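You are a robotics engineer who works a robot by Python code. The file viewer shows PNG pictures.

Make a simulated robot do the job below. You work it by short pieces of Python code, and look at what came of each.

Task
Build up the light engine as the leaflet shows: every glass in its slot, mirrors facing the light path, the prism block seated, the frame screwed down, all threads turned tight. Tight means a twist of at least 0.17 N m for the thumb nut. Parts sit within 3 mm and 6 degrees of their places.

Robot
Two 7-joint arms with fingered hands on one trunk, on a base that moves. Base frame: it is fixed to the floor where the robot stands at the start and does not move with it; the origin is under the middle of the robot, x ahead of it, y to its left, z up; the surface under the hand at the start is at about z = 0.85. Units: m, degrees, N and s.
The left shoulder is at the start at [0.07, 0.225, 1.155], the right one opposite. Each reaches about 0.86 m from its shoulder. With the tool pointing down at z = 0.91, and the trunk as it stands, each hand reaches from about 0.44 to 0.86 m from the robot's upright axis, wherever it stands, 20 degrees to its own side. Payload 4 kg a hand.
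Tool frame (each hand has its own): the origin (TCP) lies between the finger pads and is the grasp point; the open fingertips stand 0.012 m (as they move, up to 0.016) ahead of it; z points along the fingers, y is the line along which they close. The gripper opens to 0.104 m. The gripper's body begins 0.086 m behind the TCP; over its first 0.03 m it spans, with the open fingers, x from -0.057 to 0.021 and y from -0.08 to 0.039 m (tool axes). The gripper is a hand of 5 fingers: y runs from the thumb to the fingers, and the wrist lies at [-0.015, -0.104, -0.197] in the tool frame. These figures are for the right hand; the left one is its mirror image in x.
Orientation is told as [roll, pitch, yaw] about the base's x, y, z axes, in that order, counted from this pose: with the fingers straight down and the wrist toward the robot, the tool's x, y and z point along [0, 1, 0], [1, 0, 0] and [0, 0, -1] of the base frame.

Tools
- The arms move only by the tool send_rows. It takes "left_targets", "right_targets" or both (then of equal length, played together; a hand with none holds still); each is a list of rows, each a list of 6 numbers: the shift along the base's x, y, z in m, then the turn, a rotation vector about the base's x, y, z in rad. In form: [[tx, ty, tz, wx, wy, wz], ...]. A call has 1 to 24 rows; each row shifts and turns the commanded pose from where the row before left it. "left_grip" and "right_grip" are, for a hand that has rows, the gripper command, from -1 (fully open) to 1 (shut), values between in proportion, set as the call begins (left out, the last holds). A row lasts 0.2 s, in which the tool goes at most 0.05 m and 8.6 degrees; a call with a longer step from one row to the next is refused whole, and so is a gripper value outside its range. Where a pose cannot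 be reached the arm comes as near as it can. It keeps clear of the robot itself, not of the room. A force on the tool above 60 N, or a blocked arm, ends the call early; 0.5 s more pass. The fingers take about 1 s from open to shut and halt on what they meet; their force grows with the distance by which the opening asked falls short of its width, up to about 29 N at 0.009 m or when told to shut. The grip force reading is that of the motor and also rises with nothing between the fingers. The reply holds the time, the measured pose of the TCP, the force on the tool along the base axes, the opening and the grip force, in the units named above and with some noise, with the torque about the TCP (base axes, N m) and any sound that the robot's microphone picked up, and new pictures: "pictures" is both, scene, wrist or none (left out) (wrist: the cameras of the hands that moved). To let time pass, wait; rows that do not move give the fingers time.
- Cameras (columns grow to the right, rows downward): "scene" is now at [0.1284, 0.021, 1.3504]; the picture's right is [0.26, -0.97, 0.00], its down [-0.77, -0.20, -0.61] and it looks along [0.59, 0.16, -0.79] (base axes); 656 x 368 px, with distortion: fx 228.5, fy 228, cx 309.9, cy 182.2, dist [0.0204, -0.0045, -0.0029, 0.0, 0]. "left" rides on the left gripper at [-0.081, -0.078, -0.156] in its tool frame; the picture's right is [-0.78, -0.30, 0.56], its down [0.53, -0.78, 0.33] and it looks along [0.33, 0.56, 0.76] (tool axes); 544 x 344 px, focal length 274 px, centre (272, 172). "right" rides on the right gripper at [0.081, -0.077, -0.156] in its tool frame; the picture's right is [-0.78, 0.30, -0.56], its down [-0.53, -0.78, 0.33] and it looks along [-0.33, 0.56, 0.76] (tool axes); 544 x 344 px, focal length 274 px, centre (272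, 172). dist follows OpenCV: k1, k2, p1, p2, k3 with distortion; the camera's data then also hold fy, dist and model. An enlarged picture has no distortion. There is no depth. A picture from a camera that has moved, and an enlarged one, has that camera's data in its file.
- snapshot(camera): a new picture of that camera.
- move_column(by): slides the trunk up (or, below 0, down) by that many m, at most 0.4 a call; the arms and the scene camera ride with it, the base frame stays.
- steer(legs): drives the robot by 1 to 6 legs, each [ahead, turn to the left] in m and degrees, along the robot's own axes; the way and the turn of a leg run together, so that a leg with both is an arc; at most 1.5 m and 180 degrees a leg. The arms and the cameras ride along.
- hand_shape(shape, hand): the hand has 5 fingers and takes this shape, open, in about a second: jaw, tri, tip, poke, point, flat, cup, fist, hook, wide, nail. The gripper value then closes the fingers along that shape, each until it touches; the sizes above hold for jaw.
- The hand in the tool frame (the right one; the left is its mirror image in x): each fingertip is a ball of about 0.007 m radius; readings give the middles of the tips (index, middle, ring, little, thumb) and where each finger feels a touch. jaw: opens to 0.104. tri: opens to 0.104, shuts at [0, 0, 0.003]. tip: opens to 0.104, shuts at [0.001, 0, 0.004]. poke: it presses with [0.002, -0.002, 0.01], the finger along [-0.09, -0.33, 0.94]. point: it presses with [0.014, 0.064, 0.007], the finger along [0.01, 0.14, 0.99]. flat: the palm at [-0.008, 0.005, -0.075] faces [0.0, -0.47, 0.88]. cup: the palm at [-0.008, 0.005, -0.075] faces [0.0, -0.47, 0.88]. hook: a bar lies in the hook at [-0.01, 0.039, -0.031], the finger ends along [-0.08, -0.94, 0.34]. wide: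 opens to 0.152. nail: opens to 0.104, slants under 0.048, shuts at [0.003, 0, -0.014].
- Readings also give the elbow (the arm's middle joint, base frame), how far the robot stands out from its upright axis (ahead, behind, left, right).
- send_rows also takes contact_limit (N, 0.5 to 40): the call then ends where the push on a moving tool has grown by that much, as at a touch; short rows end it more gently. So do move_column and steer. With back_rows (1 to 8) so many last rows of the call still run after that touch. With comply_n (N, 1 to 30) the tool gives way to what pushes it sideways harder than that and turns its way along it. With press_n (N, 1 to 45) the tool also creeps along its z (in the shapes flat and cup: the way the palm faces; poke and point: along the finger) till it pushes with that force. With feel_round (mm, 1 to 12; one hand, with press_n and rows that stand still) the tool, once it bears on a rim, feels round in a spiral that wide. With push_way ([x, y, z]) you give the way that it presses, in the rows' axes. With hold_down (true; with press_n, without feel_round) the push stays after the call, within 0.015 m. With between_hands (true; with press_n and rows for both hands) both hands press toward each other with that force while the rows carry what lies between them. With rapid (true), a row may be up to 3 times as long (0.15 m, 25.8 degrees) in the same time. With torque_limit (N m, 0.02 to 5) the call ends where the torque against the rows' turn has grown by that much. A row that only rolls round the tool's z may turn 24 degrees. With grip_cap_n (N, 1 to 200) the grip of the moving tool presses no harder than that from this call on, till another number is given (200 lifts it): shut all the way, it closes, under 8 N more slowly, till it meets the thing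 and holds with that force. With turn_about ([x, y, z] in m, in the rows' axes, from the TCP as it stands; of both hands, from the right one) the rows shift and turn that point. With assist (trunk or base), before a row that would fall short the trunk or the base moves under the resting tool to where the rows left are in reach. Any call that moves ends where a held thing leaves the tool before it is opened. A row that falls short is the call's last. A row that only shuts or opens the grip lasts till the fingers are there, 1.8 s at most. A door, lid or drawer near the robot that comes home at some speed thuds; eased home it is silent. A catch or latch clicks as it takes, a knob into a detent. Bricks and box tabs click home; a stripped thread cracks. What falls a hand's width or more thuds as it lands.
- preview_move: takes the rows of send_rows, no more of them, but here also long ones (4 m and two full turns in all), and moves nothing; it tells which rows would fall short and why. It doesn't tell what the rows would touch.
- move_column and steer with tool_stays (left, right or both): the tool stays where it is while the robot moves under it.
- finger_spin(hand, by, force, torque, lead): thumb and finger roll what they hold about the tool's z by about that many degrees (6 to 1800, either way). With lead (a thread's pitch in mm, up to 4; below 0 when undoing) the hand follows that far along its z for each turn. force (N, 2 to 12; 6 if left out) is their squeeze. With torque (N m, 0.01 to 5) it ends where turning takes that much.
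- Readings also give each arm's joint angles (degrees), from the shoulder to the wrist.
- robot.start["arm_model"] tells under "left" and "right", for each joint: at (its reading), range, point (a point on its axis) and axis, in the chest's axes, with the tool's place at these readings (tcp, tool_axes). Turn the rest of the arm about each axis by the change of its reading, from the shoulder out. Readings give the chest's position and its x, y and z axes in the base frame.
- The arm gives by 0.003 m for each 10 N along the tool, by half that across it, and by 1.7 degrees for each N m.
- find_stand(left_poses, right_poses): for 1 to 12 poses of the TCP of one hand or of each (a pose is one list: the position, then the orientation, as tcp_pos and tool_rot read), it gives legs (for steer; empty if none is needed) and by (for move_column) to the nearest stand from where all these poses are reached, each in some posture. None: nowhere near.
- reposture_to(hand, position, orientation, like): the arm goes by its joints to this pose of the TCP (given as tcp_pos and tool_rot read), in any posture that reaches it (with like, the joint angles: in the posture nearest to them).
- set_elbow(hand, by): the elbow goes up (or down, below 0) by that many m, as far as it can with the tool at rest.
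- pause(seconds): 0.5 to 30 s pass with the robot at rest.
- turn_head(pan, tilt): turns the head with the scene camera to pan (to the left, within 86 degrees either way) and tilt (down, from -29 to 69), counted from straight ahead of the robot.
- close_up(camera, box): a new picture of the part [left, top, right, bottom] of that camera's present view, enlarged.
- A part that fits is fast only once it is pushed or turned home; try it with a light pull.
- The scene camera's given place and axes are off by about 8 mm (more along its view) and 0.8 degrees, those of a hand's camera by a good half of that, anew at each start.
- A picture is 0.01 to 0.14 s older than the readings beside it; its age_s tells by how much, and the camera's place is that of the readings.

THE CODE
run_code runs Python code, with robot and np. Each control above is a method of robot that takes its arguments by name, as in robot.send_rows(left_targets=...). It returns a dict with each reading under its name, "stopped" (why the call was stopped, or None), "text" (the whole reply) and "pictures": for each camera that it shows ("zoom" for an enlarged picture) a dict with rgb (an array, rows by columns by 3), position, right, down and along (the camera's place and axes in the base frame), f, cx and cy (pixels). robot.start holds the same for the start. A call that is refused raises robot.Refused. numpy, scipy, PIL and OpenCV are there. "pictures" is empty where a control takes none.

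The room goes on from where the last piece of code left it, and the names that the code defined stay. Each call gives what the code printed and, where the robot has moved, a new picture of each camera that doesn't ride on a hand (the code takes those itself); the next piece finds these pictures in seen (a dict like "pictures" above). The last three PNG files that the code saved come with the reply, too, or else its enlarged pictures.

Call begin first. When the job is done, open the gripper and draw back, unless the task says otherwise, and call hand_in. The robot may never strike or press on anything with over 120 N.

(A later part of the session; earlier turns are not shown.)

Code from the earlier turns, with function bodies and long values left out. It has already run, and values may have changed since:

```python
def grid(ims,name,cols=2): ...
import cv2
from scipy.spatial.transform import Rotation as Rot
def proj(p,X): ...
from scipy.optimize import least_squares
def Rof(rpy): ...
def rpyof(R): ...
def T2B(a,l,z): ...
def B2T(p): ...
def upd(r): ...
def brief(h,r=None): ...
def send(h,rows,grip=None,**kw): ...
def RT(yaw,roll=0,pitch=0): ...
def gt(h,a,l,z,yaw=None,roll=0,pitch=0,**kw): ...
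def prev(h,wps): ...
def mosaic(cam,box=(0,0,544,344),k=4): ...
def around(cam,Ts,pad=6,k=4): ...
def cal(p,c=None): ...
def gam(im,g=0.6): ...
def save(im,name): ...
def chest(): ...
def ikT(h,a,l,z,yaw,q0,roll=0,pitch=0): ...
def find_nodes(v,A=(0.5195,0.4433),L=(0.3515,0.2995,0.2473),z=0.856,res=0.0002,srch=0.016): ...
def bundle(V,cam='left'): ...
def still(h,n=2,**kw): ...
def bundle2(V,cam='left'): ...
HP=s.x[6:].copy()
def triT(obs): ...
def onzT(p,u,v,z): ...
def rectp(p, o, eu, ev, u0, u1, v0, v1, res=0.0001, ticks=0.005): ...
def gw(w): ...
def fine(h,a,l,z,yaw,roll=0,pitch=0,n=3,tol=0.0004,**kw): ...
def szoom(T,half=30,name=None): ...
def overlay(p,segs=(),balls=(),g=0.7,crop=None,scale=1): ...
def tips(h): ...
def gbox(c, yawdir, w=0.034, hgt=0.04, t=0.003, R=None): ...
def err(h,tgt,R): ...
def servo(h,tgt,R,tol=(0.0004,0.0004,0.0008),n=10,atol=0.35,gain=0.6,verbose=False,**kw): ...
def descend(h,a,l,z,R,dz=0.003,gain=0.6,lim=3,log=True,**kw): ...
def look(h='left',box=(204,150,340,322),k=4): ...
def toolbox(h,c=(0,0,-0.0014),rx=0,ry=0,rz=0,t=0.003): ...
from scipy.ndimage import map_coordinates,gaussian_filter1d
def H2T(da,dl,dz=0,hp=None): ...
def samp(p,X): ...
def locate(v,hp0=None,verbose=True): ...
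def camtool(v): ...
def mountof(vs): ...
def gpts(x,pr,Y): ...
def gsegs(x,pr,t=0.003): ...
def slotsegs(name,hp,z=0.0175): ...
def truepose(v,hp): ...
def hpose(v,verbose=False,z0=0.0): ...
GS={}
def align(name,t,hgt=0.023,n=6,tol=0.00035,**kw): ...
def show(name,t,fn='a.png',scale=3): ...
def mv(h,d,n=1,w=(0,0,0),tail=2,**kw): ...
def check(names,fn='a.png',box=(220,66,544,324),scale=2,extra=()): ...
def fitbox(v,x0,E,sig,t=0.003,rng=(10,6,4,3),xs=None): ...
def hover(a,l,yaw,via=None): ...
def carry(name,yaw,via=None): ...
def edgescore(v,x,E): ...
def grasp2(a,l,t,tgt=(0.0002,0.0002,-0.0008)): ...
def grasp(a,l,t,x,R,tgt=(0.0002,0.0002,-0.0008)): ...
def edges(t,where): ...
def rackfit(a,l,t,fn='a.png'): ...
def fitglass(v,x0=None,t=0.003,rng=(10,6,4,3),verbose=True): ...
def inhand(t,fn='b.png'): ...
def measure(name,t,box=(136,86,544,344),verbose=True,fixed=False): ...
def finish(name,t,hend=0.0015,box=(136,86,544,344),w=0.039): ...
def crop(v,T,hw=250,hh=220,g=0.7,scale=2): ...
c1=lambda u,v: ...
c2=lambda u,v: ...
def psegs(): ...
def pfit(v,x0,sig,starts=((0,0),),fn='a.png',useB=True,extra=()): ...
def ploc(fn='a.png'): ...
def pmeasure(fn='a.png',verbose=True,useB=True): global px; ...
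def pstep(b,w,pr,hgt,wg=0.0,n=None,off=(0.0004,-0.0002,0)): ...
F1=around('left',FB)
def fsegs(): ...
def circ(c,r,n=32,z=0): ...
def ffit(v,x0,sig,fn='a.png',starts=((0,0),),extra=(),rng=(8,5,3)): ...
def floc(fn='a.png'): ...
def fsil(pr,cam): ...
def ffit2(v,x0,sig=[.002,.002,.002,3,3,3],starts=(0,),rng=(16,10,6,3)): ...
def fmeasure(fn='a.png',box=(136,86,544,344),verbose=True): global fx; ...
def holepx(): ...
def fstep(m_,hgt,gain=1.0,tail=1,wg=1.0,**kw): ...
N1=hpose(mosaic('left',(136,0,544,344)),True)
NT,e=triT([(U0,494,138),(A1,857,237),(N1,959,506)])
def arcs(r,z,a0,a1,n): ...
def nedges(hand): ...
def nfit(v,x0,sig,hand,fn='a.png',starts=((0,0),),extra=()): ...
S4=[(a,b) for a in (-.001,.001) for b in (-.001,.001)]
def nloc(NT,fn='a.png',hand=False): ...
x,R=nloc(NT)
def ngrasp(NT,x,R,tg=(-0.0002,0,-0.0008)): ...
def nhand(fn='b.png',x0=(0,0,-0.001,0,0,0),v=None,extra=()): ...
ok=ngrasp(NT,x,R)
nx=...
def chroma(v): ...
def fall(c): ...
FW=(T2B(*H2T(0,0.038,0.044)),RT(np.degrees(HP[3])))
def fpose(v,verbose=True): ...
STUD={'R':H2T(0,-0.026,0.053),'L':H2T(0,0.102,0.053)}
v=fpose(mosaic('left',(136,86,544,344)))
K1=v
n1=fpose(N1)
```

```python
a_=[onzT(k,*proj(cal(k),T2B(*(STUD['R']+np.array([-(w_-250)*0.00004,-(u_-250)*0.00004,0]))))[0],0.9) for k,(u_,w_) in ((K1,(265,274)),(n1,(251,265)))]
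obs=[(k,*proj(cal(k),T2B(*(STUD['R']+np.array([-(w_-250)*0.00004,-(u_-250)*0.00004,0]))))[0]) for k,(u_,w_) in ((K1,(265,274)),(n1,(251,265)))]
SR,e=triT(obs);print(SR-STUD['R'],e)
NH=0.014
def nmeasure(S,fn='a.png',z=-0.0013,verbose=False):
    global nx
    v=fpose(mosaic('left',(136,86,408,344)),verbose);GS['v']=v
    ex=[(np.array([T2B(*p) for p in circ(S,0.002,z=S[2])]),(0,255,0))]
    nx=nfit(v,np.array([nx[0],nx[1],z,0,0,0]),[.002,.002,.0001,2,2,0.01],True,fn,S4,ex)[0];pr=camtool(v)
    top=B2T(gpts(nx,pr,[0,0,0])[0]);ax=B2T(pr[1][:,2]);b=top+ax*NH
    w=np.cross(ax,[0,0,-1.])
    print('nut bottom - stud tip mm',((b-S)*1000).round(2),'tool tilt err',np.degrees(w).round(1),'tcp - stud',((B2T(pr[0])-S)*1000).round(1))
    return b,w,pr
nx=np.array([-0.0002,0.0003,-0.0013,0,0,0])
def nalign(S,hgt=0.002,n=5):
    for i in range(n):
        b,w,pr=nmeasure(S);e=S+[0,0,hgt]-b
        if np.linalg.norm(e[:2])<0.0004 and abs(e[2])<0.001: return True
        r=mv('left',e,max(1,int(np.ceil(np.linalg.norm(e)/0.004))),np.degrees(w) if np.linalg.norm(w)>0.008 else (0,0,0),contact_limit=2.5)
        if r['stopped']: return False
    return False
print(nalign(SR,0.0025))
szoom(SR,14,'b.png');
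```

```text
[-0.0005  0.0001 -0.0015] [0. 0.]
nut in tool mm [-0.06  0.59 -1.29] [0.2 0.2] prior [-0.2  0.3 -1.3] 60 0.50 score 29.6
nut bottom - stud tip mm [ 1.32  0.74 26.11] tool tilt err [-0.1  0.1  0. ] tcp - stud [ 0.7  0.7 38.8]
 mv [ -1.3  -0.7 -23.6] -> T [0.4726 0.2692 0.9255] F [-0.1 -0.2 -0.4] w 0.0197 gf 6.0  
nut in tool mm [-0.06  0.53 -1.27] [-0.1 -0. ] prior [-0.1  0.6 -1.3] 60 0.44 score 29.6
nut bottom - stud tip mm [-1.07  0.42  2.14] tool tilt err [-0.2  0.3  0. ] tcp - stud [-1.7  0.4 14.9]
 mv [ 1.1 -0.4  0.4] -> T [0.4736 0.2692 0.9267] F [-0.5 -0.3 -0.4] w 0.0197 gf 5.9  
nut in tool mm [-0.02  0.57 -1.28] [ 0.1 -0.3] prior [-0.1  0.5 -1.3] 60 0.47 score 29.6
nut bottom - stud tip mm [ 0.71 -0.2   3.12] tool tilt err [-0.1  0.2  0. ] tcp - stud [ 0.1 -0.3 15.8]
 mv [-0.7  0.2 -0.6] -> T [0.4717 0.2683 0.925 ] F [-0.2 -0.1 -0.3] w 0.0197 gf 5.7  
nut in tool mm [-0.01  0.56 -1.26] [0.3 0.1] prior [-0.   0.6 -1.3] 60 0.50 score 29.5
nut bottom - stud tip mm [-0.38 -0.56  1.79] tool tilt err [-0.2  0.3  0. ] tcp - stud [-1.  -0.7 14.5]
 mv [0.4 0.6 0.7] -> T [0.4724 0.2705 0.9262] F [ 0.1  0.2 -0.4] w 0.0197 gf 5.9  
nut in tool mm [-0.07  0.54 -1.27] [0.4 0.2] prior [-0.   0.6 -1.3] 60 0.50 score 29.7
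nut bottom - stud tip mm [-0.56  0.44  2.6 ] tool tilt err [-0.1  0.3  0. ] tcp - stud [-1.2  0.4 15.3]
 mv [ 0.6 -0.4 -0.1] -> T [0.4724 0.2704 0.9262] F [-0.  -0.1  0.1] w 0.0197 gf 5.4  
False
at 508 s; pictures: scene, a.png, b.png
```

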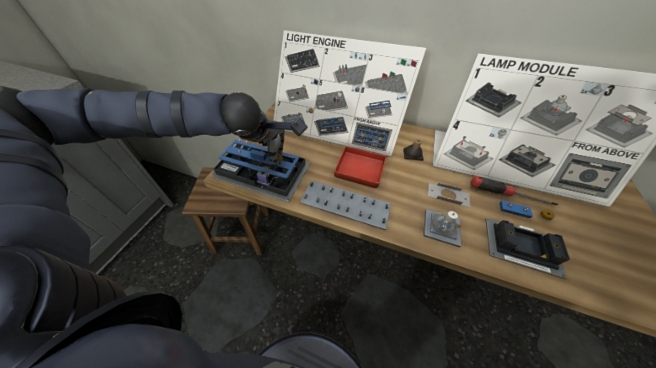

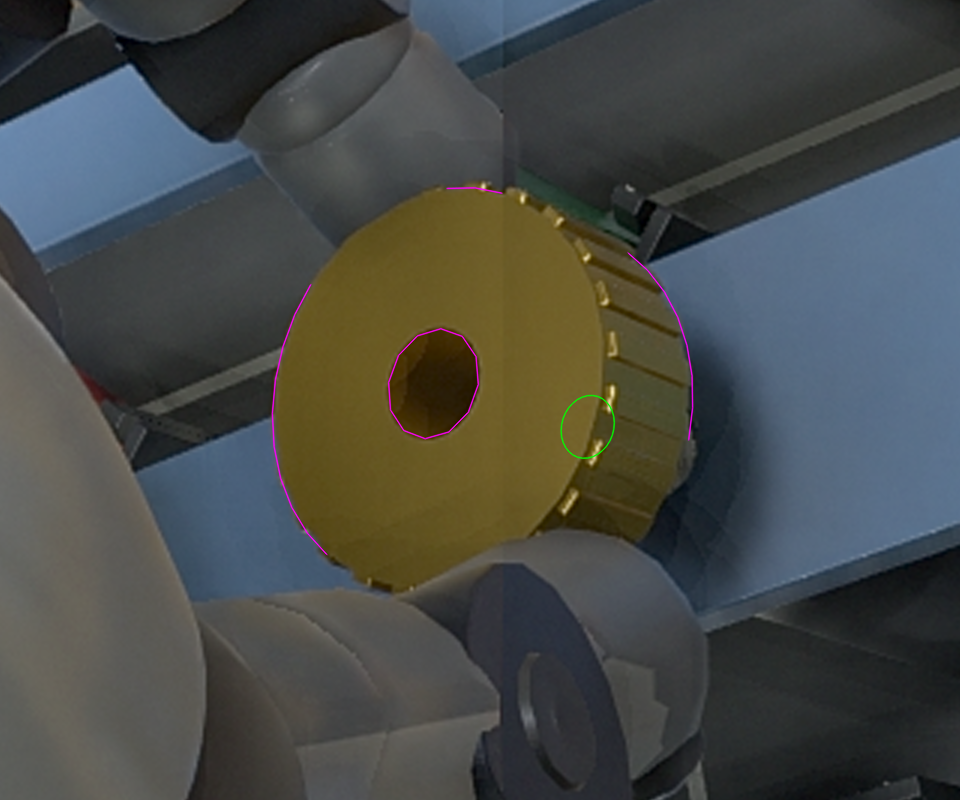

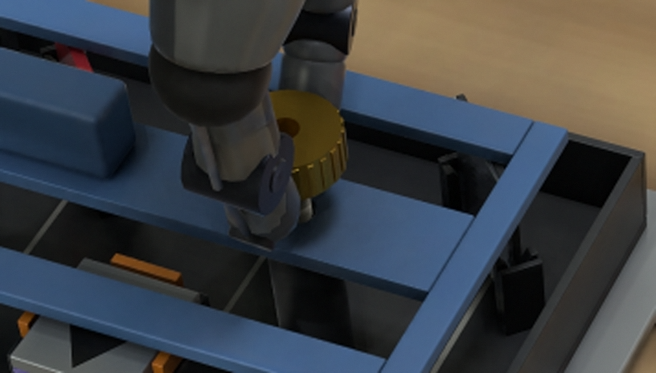

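```python
r=mv('left',(0,0,-0.007),9,contact_limit=2)
r=still('left',3);print(r['left_mean force'],r['left_wrist_torque'],r.get('left_touch'))
nmeasure(SR);
```

```text
mv [ 0.  0. -7.] -> T [0.4734 0.2688 0.92  ] F [ 0.2  0.1 -0.3] w 0.0193 gf 5.3  
[-0.4, 0.13, 0.02] [0.03, 0.02, 0.01] [[-0.0001, 0.0117, 0.0039], None, None, None, [0.0002, -0.0118, 0.0037]]
nut in tool mm [-0.11  0.54 -1.26] [0.1 0.3] prior [-0.1  0.5 -1.3] 60 0.52 score 29.8
nut bottom - stud tip mm [ 0.35  0.59 -4.49] tool tilt err [-0.5  0.4  0. ] tcp - stud [-0.3  0.5  8.2]
at 511 s; pictures: scene, a.png
```

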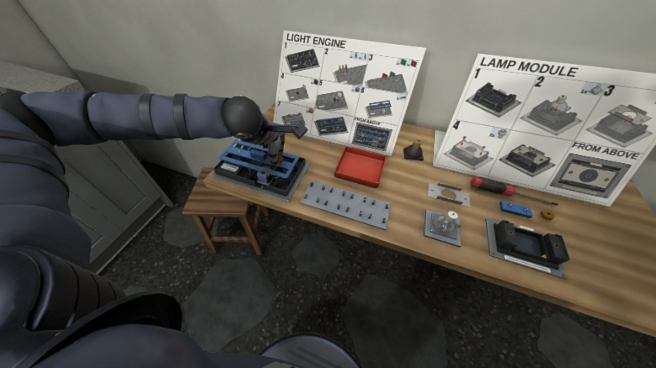

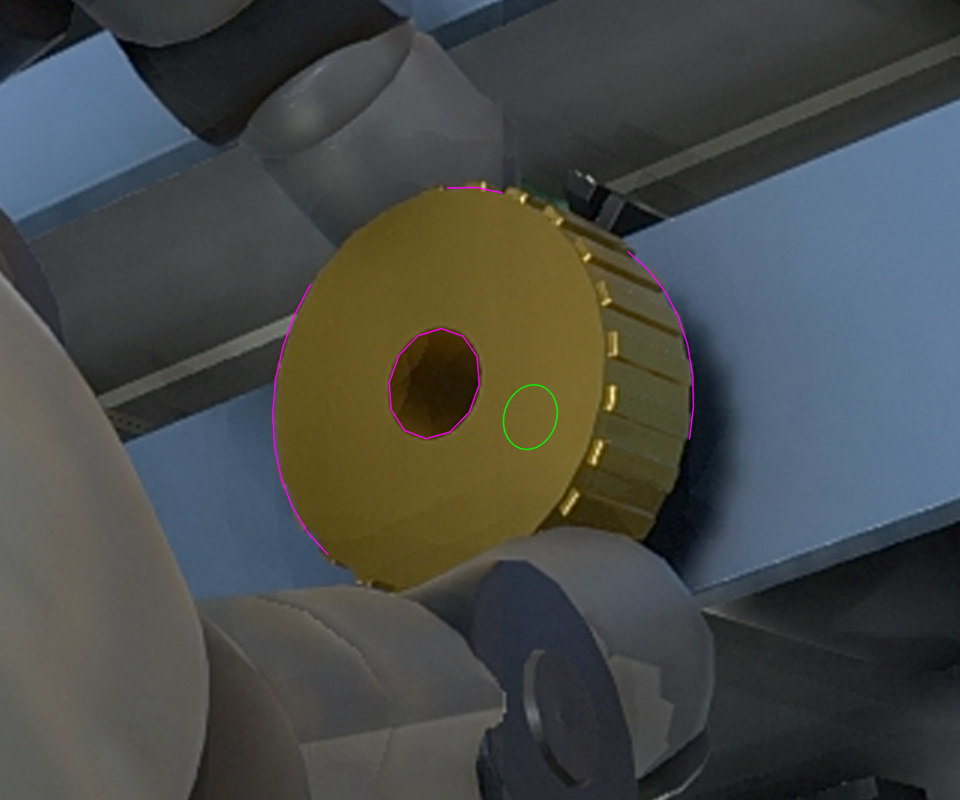

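```python
r=mv('left',(0,-0.0002,-0.003),6,contact_limit=2)
r=still('left',3);print(r['left_mean force'],r['left_wrist_torque'],r.get('left_touch'))
nmeasure(SR);
szoom(SR,14,'b.png');
```

```text
mv [ 0.  -0.2 -3. ] -> T [0.473  0.2688 0.9199] F [-0.9  0.7  0.3] w 0.0183 gf 6.5 stopped in row 6 (left hand): the force on the tool changed by as much as was asked; the commanded pose now lies on the row's line, as far along as the tool got 
[0.07, 0.31, 0.93] [0.01, 0.01, -0.03] [[0.0003, 0.0121, 0.0042], None, None, None, [0.0001, -0.0129, 0.0032]]
nut in tool mm [-0.01  0.85 -1.29] [-0.3  0.2] prior [-0.1  0.5 -1.3] 60 0.45 score 29.8
nut bottom - stud tip mm [ 0.44  0.69 -4.68] tool tilt err [-0.5  0.4  0. ] tcp - stud [-0.5  0.5  8. ]
at 514 s; pictures: scene, a.png, b.png
```

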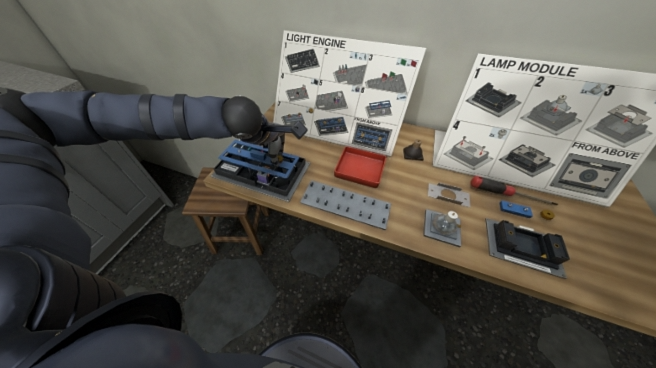

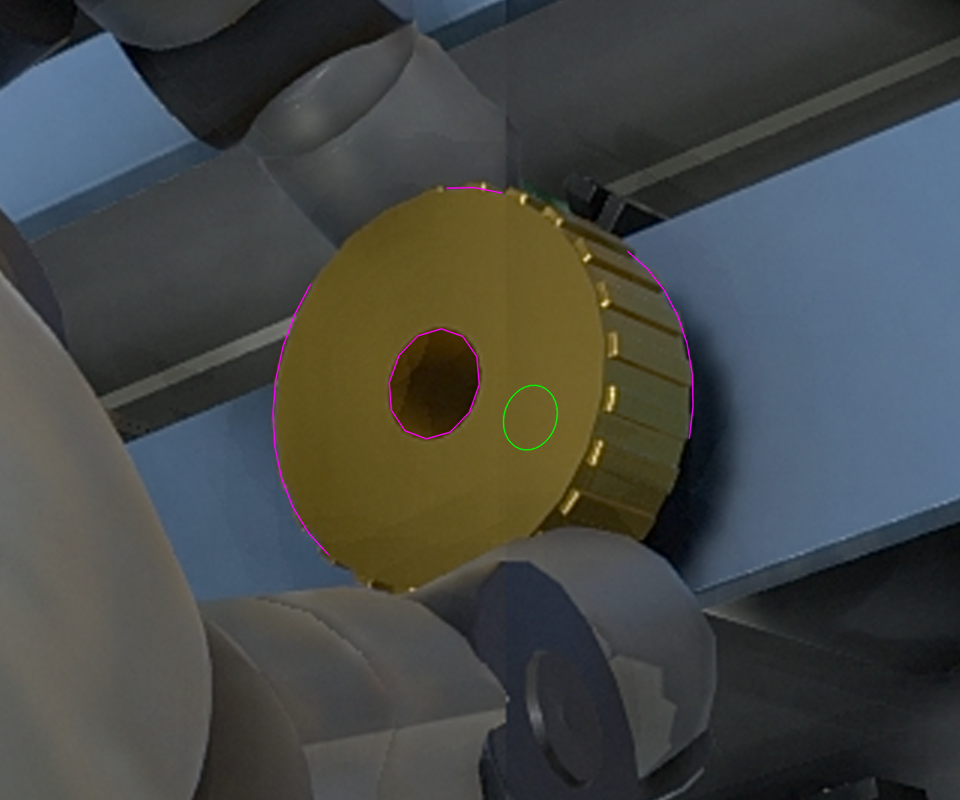

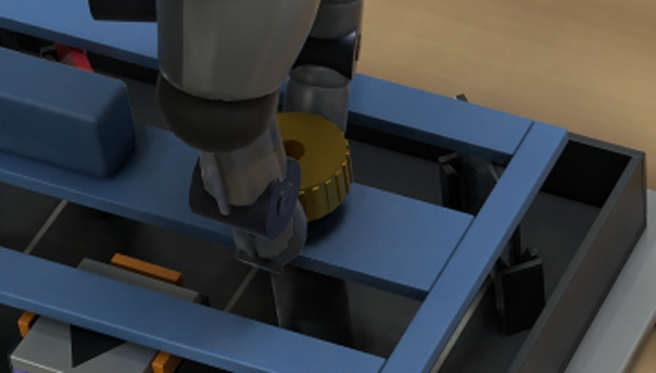

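```python
r=upd(robot.finger_spin(hand='left',by=360,force=6,torque=0.08,lead=1.0))
print('\n'.join(l for l in r['text'].split('\n') if not l.startswith('right') and not l.startswith('chest')))
def nfree(S,fn='a.png',z0=0.008):
    v=fpose(mosaic('left',(136,86,408,344)),False);GS['v']=v;p,R=camtool(v);C=[]
    Q=Rot.from_matrix(R.T@Rof([0,0,rpyof(R)[2]])).as_euler('xyz',degrees=True);E=nedges(True)
    for dz in (-0.002,-0.001,0,0.001,0.002):
        x0=np.r_[R.T@(T2B(*(S+[0.0003,0.0004,z0+dz]))-p),Q]
        x,n,md=fitbox(v,x0,E,[.0001,.0001,.003,0.2,0.2,0.01],rng=(8,5,3));C.append((edgescore(v,x,E),x))
    sc,x=max(C,key=lambda c:c[0]);top=B2T(gpts(x,(p,R),[0,0,0])[0])
    print('nut top - stud tip mm',((top-S)*1000).round(2),'in tool',(x[:3]*1000).round(2),'score %.1f'%sc)
    save(overlay(v,[(gpts(x,(p,R),e),(255,0,255)) for e in E],crop=(gpts(x,(p,R),[0,0,0.005])[0],480,400),scale=3),fn)
    return top,x,R
nfree(SR);szoom(SR,14,'b.png');
```

```text
time: 536.2
left_tcp_pos: [0.3415, 0.4237, 0.9177]
left_tool_rot: [0.2, -0.2, 31.6]
left_ft_force: [0.3, -0.1, -0.1]
left_wrist_torque: [0.02, -0.01, 0.0]
left_grip_width: 0.0272
left_finger_force: 0.0
left_shape: tip
left_fingertips: [[0.0004, 0.0205, 0.0037], [0.0071, -0.003, -0.0519], [0.0255, -0.0063, -0.0589], [0.0368, -0.0064, -0.065], [0.0002, -0.0228, 0.0032]]
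left_joint angles: [90.5, 64.6, -99.6, 121.1, 49.0, -70.2, 76.3]
left_elbow: [-0.0142, 0.546, 1.1593]
trunk travel left (down, up): [-0.657, 0.283]
robot x, y, heading: [-0.0466, -0.0188, 21.0]
stands out: [0.568, 0.27, 0.584, 0.617]
head pan, tilt: [21.9, 50.0]
fingers rolled: 360.0
strokes: 11
nut top - stud tip mm [0.3  0.44 8.24] in tool [ 0.24  0.85 -1.09] score 29.6
at 536 s; pictures: scene, a.png, b.png
```

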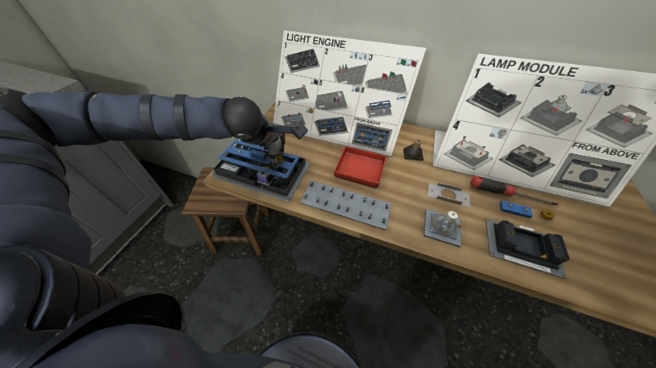

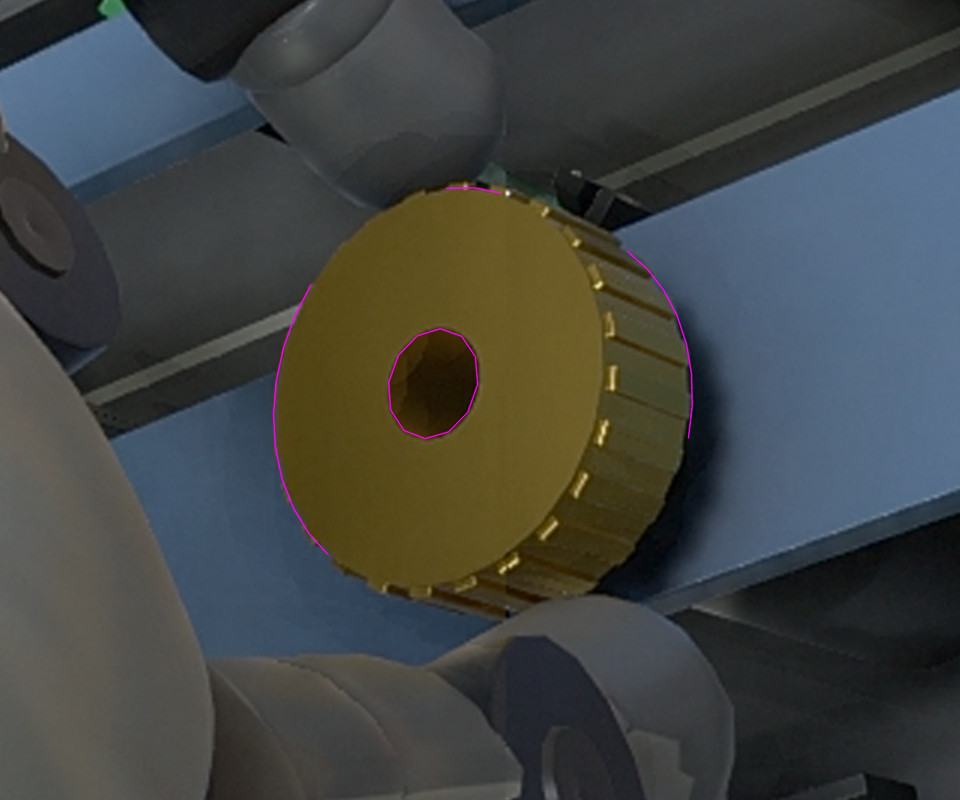

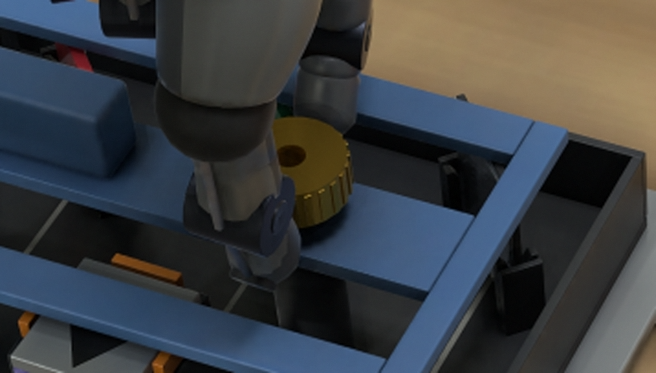

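```python
def spin(**kw):
    r=upd(robot.finger_spin(hand='left',**kw))
    print(' | '.join(l for l in r['text'].split('\n') if not l.startswith(('right','chest','left_fingertips','left_joint','left_elbow','trunk','robot','stands','head','left_shape'))),'| stopped:',r['stopped']);return r
r=spin(by=900,force=6,torque=0.08,lead=1.0)
nfree(SR,z0=0.0065);szoom(SR,14,'b.png');
```

```text
time: 601.8 | left_tcp_pos: [0.3415, 0.4234, 0.9179] | left_tool_rot: [0.0, 0.0, 30.2] | left_ft_force: [-0.2, 0.1, -0.9] | left_wrist_torque: [-0.06, 0.0, -0.02] | left_grip_width: 0.0431 | left_finger_force: 0.0 | fingers rolled: 896.0 | strokes: 27 | stopped: the twist at the wrist rose to the torque asked for | stopped: the twist at the wrist rose to the torque asked for
nut top - stud tip mm [0.28 0.44 5.68] in tool [0.53 0.93 1.71] score 29.6
at 602 s; pictures: scene, a.png, b.png
```

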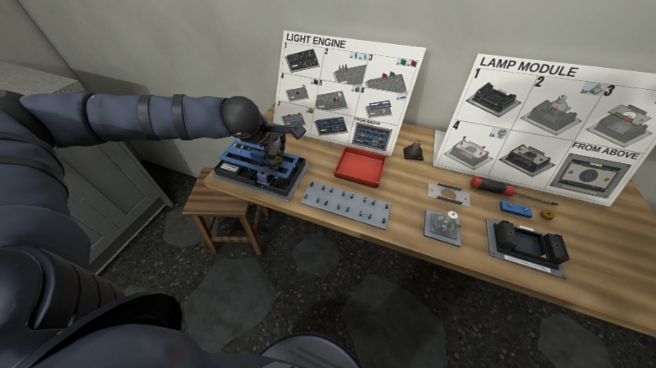

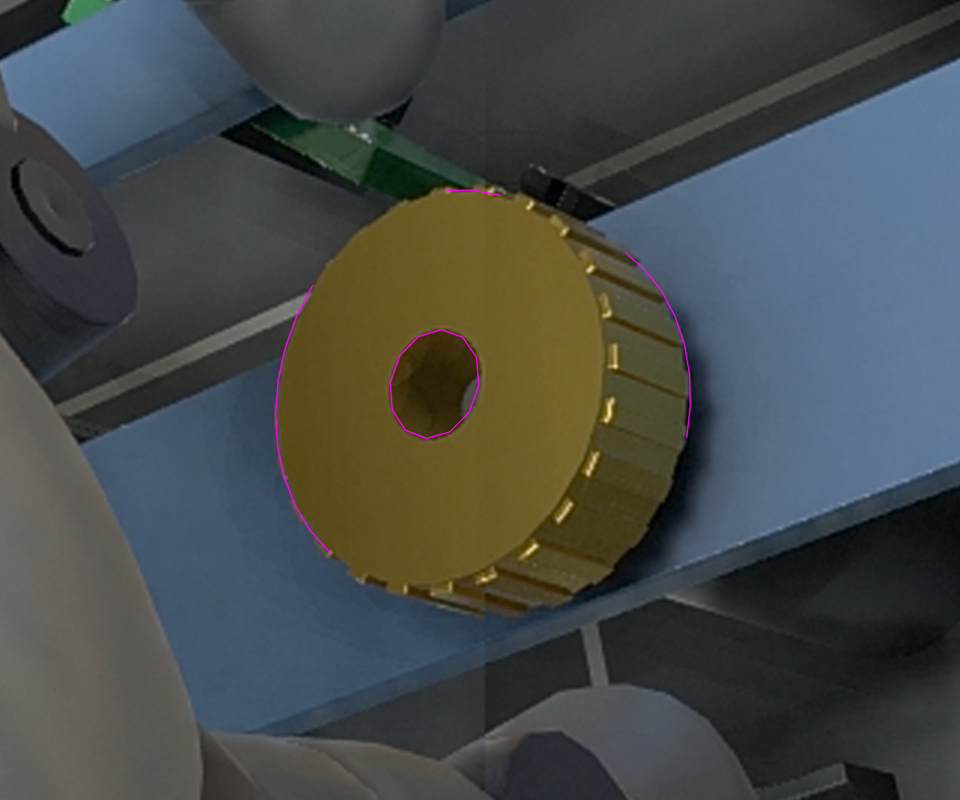

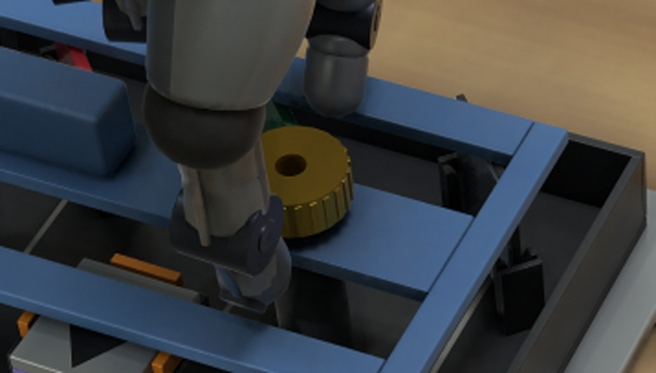

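```python
mv('left',(0,0,0.02),4,contact_limit=3);gt('left',0.47,0.28,1.03,0,grip=gw(0.033))
r=upd(robot.steer(legs=[[0,-52]]));print(r['robot x, y, heading'],r['stopped']);brief('left')
r=upd(robot.turn_head(pan=12,tilt=45))
N2g=onzT(F1,170,755,0.863);print(N2g)
gt('left',N2g[0]-0.03,N2g[1]+0.05,0.97,-30);still('left');brief('left')
M1_=mosaic('left',(204,43,476,301));save(gam(M1_['rgb'],0.8),'a.png')
save(rectp(M1_,N2g,(0,-1,0),(1,0,0),-0.06,0.06,-0.06,0.07,res=0.00015),'b.png')
```

```text
mv [ 0.  0. 20.] -> T [0.4731 0.2686 0.939 ] F [-0.3  0.1  0.1] w 0.0431 gf 0.0  
[-0.0444, -0.0187, -30.9] None
left T [ 0.492  -0.2363  1.0292] rpyT [  0.   -0.2 -51.8] F [-0.2  0.7  0.1] w 0.0357 gf 0.1 q [99.3, 69.0, -87.6, 119.9, 68.7, -75.1, 54.0] | stop: None []
[ 0.5775 -0.412   0.863 ]
left T [ 0.5473 -0.3632  0.9707] rpyT [  0.2  -0.3 -30.1] F [-0.4  0.5 -0.4] w 0.0357 gf 0.1 q [91.9, 43.7, -91.7, 90.7, 55.9, -77.5, 73.5] | stop: None []
at 610 s; pictures: scene, a.png, b.png
```

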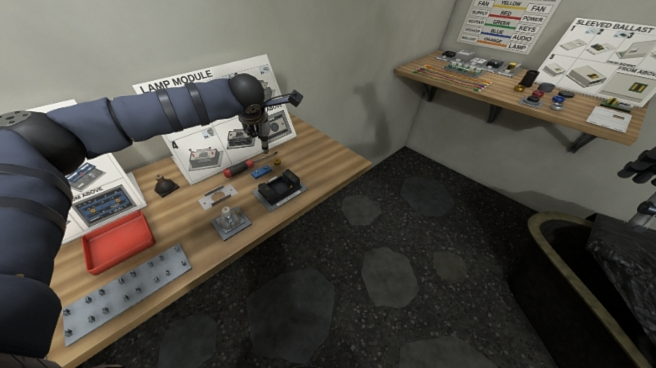

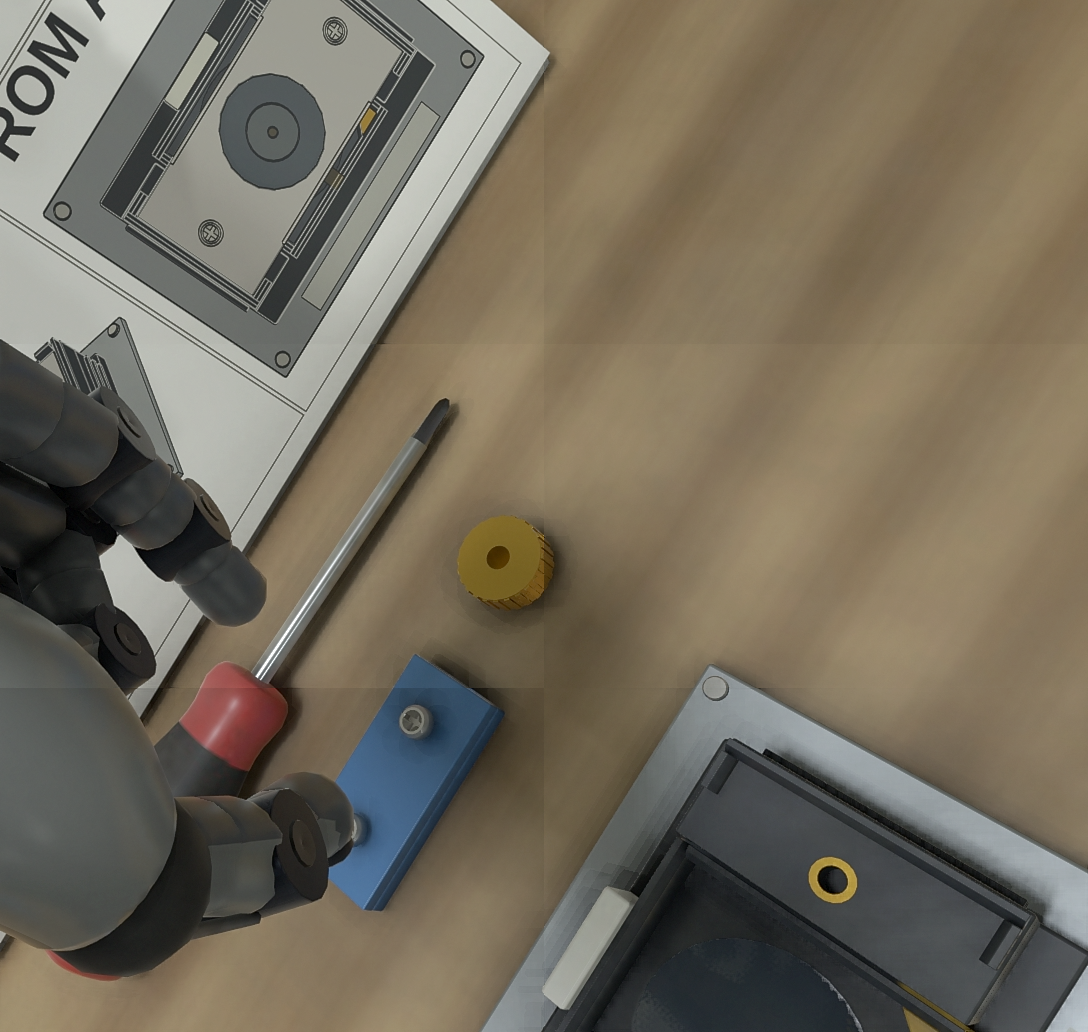

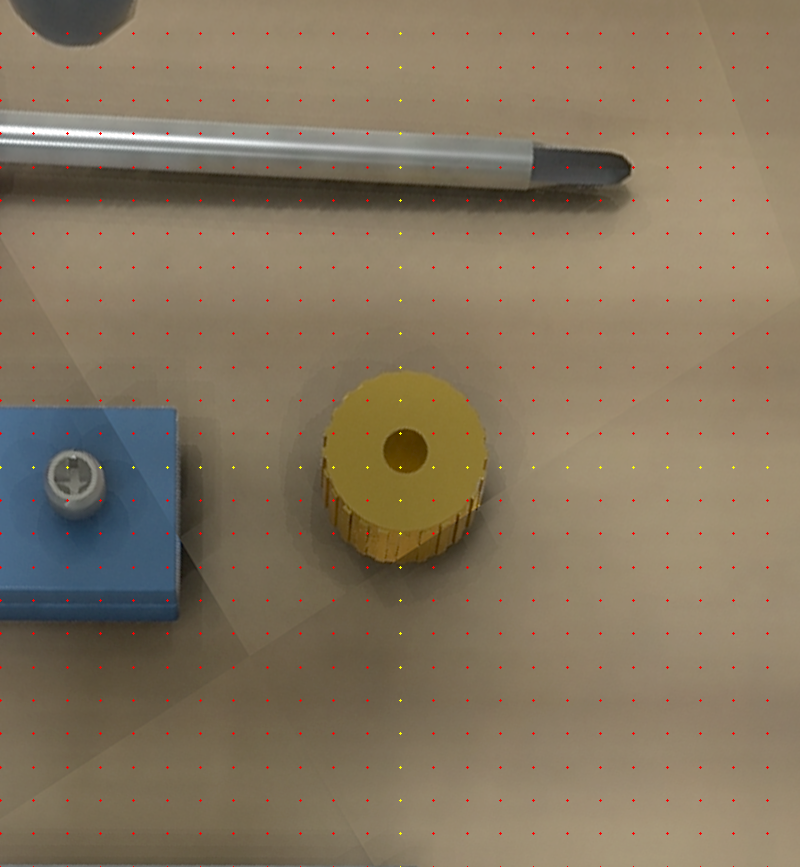

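```python
N2=onzT(M1_,498,557,0.8636);print(N2)
print(prev('left',[(N2[0],N2[1],0.95,-30),(N2[0],N2[1],0.863,-30)]).split('\n')[0])
gt('left',N2[0],N2[1],0.94,-30,grip=gw(0.031));gt('left',N2[0],N2[1],0.91,-30,step=0.01,contact_limit=3);still('left')
gt('left',N2[0],N2[1],0.885,-30,step=0.006,contact_limit=3);still('left');brief('left')
x,R=nloc(N2,'c.png')
ok=np.abs(x[:2]).max()<0.004 and ngrasp(N2,x,R);print(ok)
if ok:
    v=mosaic('left',(204,130,340,302));nx=nfit(v,np.array([0,0.0003,-0.001,0,0,0]),[.002,.002,.0001,2,2,0.01],True,'b.png',S4)[0]
```

```text
[ 0.5797 -0.4128  0.8636]
every row is in reach
left T [ 0.5807 -0.4155  0.8849] rpyT [  0.1  -0.2 -29.9] F [0.1 0.1 0.9] w 0.0328 gf 0.0 q [84.1, 33.8, -92.7, 71.0, 52.4, -66.4, 69.6] | stop: None []
nut in tool mm [ 0.11 -0.83 21.38] [-0.   0.1] prior [-0.1 -2.3 21.2] 67 0.39 score 28.7
 mv [-0.5  0.7 -4. ] -> T [ 0.5811 -0.4149  0.8815] F [ 0.8 -0.7  0.8] w 0.0328 gf 0.1  
 mv [  0.    0.  -18.2] -> T [ 0.5798 -0.4139  0.8641] F [-0.3 -0.  -0.1] w 0.0328 gf 0.1  
nut in tool mm [-0.25  0.27 -0.45] [0.2 0.2] prior [ 0.4 -0.  -0.8] 59 0.55 score 23.2
closed 0.0218 6.4 [[0.0002, 0.0117, 0.0042], None, None, None, [-0.0004, -0.0118, 0.003]]
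left T [ 0.5801 -0.4137  0.8951] rpyT [  0.1  -0.2 -29.9] F [ 0.9  0.4 -0.6] w 0.0218 gf 5.7 q [85.3, 34.1, -93.2, 71.8, 53.2, -67.0, 69.6] | stop: None ['left_touch: [[0.0006, 0.0119, 0.0035], -, -, -, [0.0004, -0.0121, 0.0029]]']
True
nut in tool mm [0.63 1.62 0.94] [0.5 0.1] prior [ 0.   0.3 -1. ] 60 0.45 score 26.5
at 622 s; pictures: scene, c.png, a.png, b.png
```

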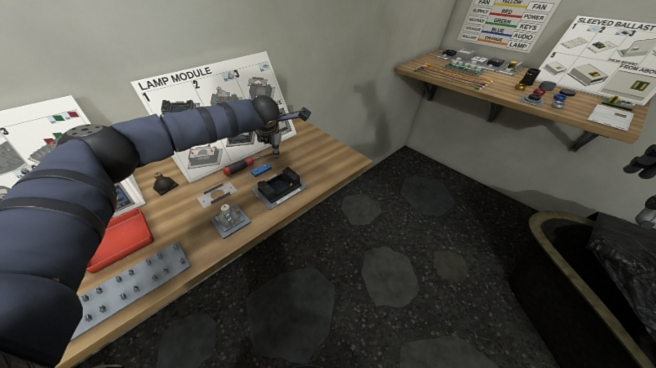

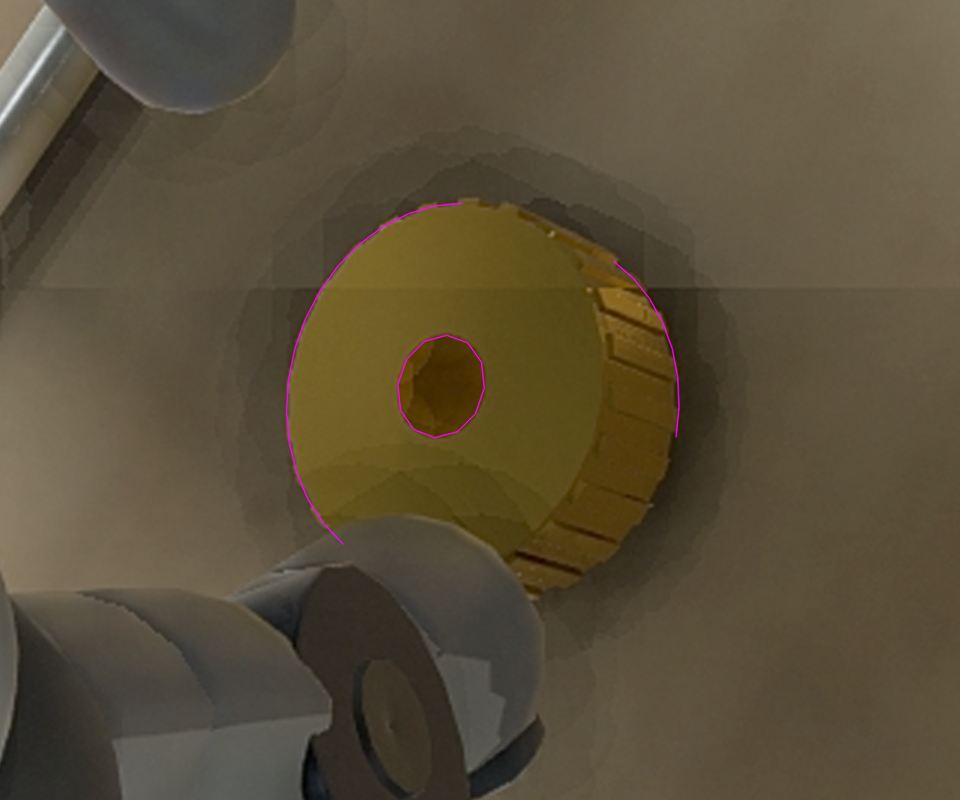

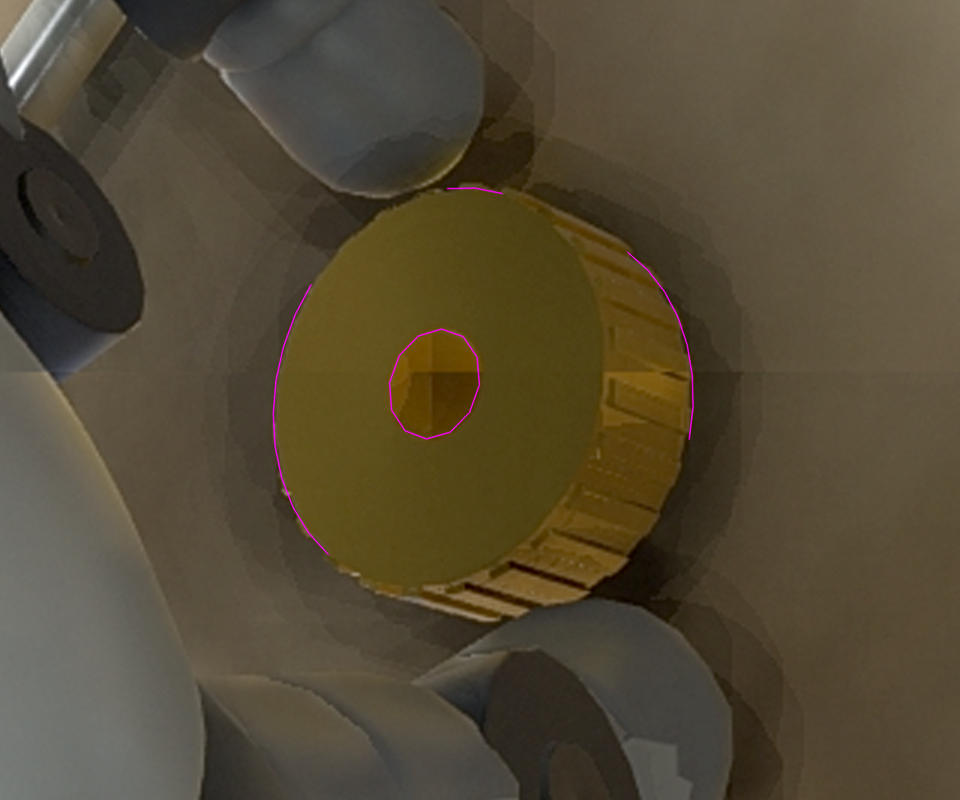

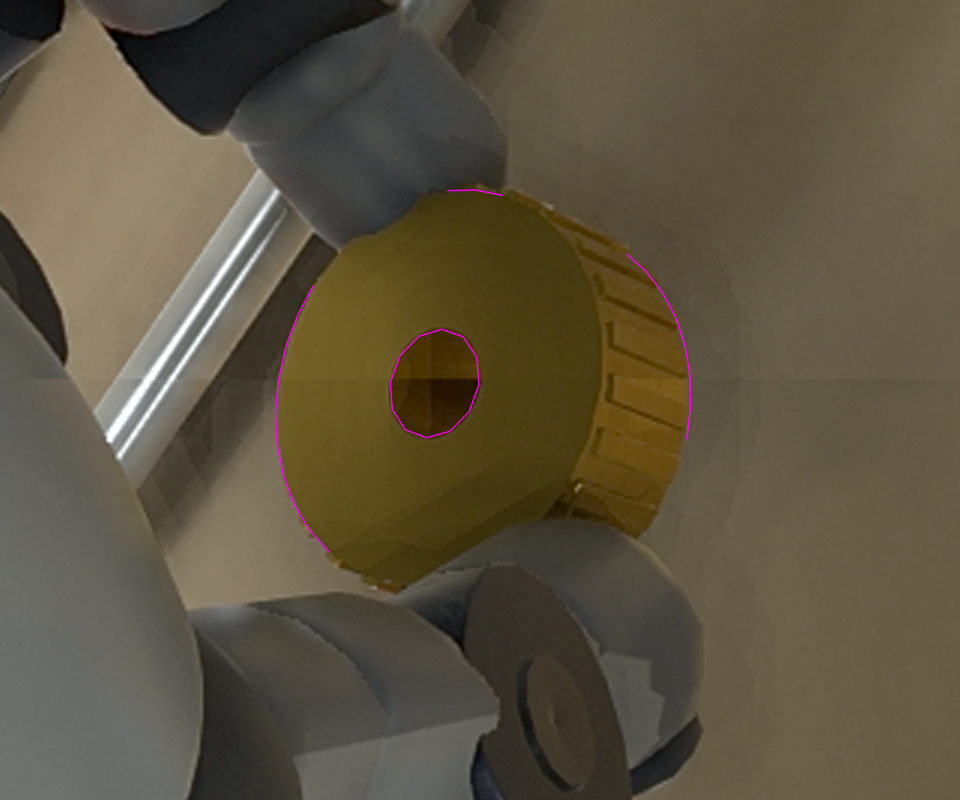

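```python
gt('left',N2[0]-0.005,N2[1],0.98,step=0.02);gt('left',0.47,-0.27,1.02,-50,step=0.025)
r=upd(robot.steer(legs=[[0,52]]));print(r['robot x, y, heading'],r['stopped']);brief('left')
r=upd(robot.turn_head(pan=25,tilt=50))
gt('left',STUD['L'][0],STUD['L'][1],0.97,10,step=0.02);still('left')
gt('left',STUD['L'][0],STUD['L'][1],0.95,10,step=0.005);still('left');brief('left')
v=fpose(mosaic('left',(136,86,544,344)));K2=v
save(overlay(v,v['E']+[(np.array([T2B(*p) for p in circ(s,0.002,z=s[2]-0.0015)]),(0,255,0)) for s in STUD.values()]),'a.png')
SL0=STUD['L']+[0,0,-0.0015]
save(rectp(K2,SL0,(0,-1,0),(1,0,0),-0.01,0.01,-0.01,0.01,res=0.00004,ticks=0.002),'b.png')
```

```text
[-0.0466, -0.0143, 20.6] None
left T [0.4858 0.2366 1.0208] rpyT [-0.1 -0.3  1.6] F [-0.1  0.  -0.2] w 0.0202 gf 6.1 q [98.2, 61.7, -87.4, 118.4, 65.7, -77.9, 61.5] | stop: None ['left_touch: [[0.0001, 0.0115, 0.0038], -, -, -, [-0.0007, -0.0121, 0.0028]]']
left T [0.4728 0.3974 0.9501] rpyT [ 0.3  0.1 10.3] F [0.1 0.3 0. ] w 0.0223 gf 6.0 q [87.9, 81.9, -88.4, 114.1, 61.8, -64.0, 50.1] | stop: None ['left_touch: [[0.0, 0.0128, 0.0042], -, -, -, [-0.0009, -0.0119, 0.0023]]']
frame-based cam corr mm [ 0.85 -1.56  0.27] deg [0.16 0.39 0.19] n 454 med 0.76
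at 635 s; pictures: scene, a.png, b.png
```

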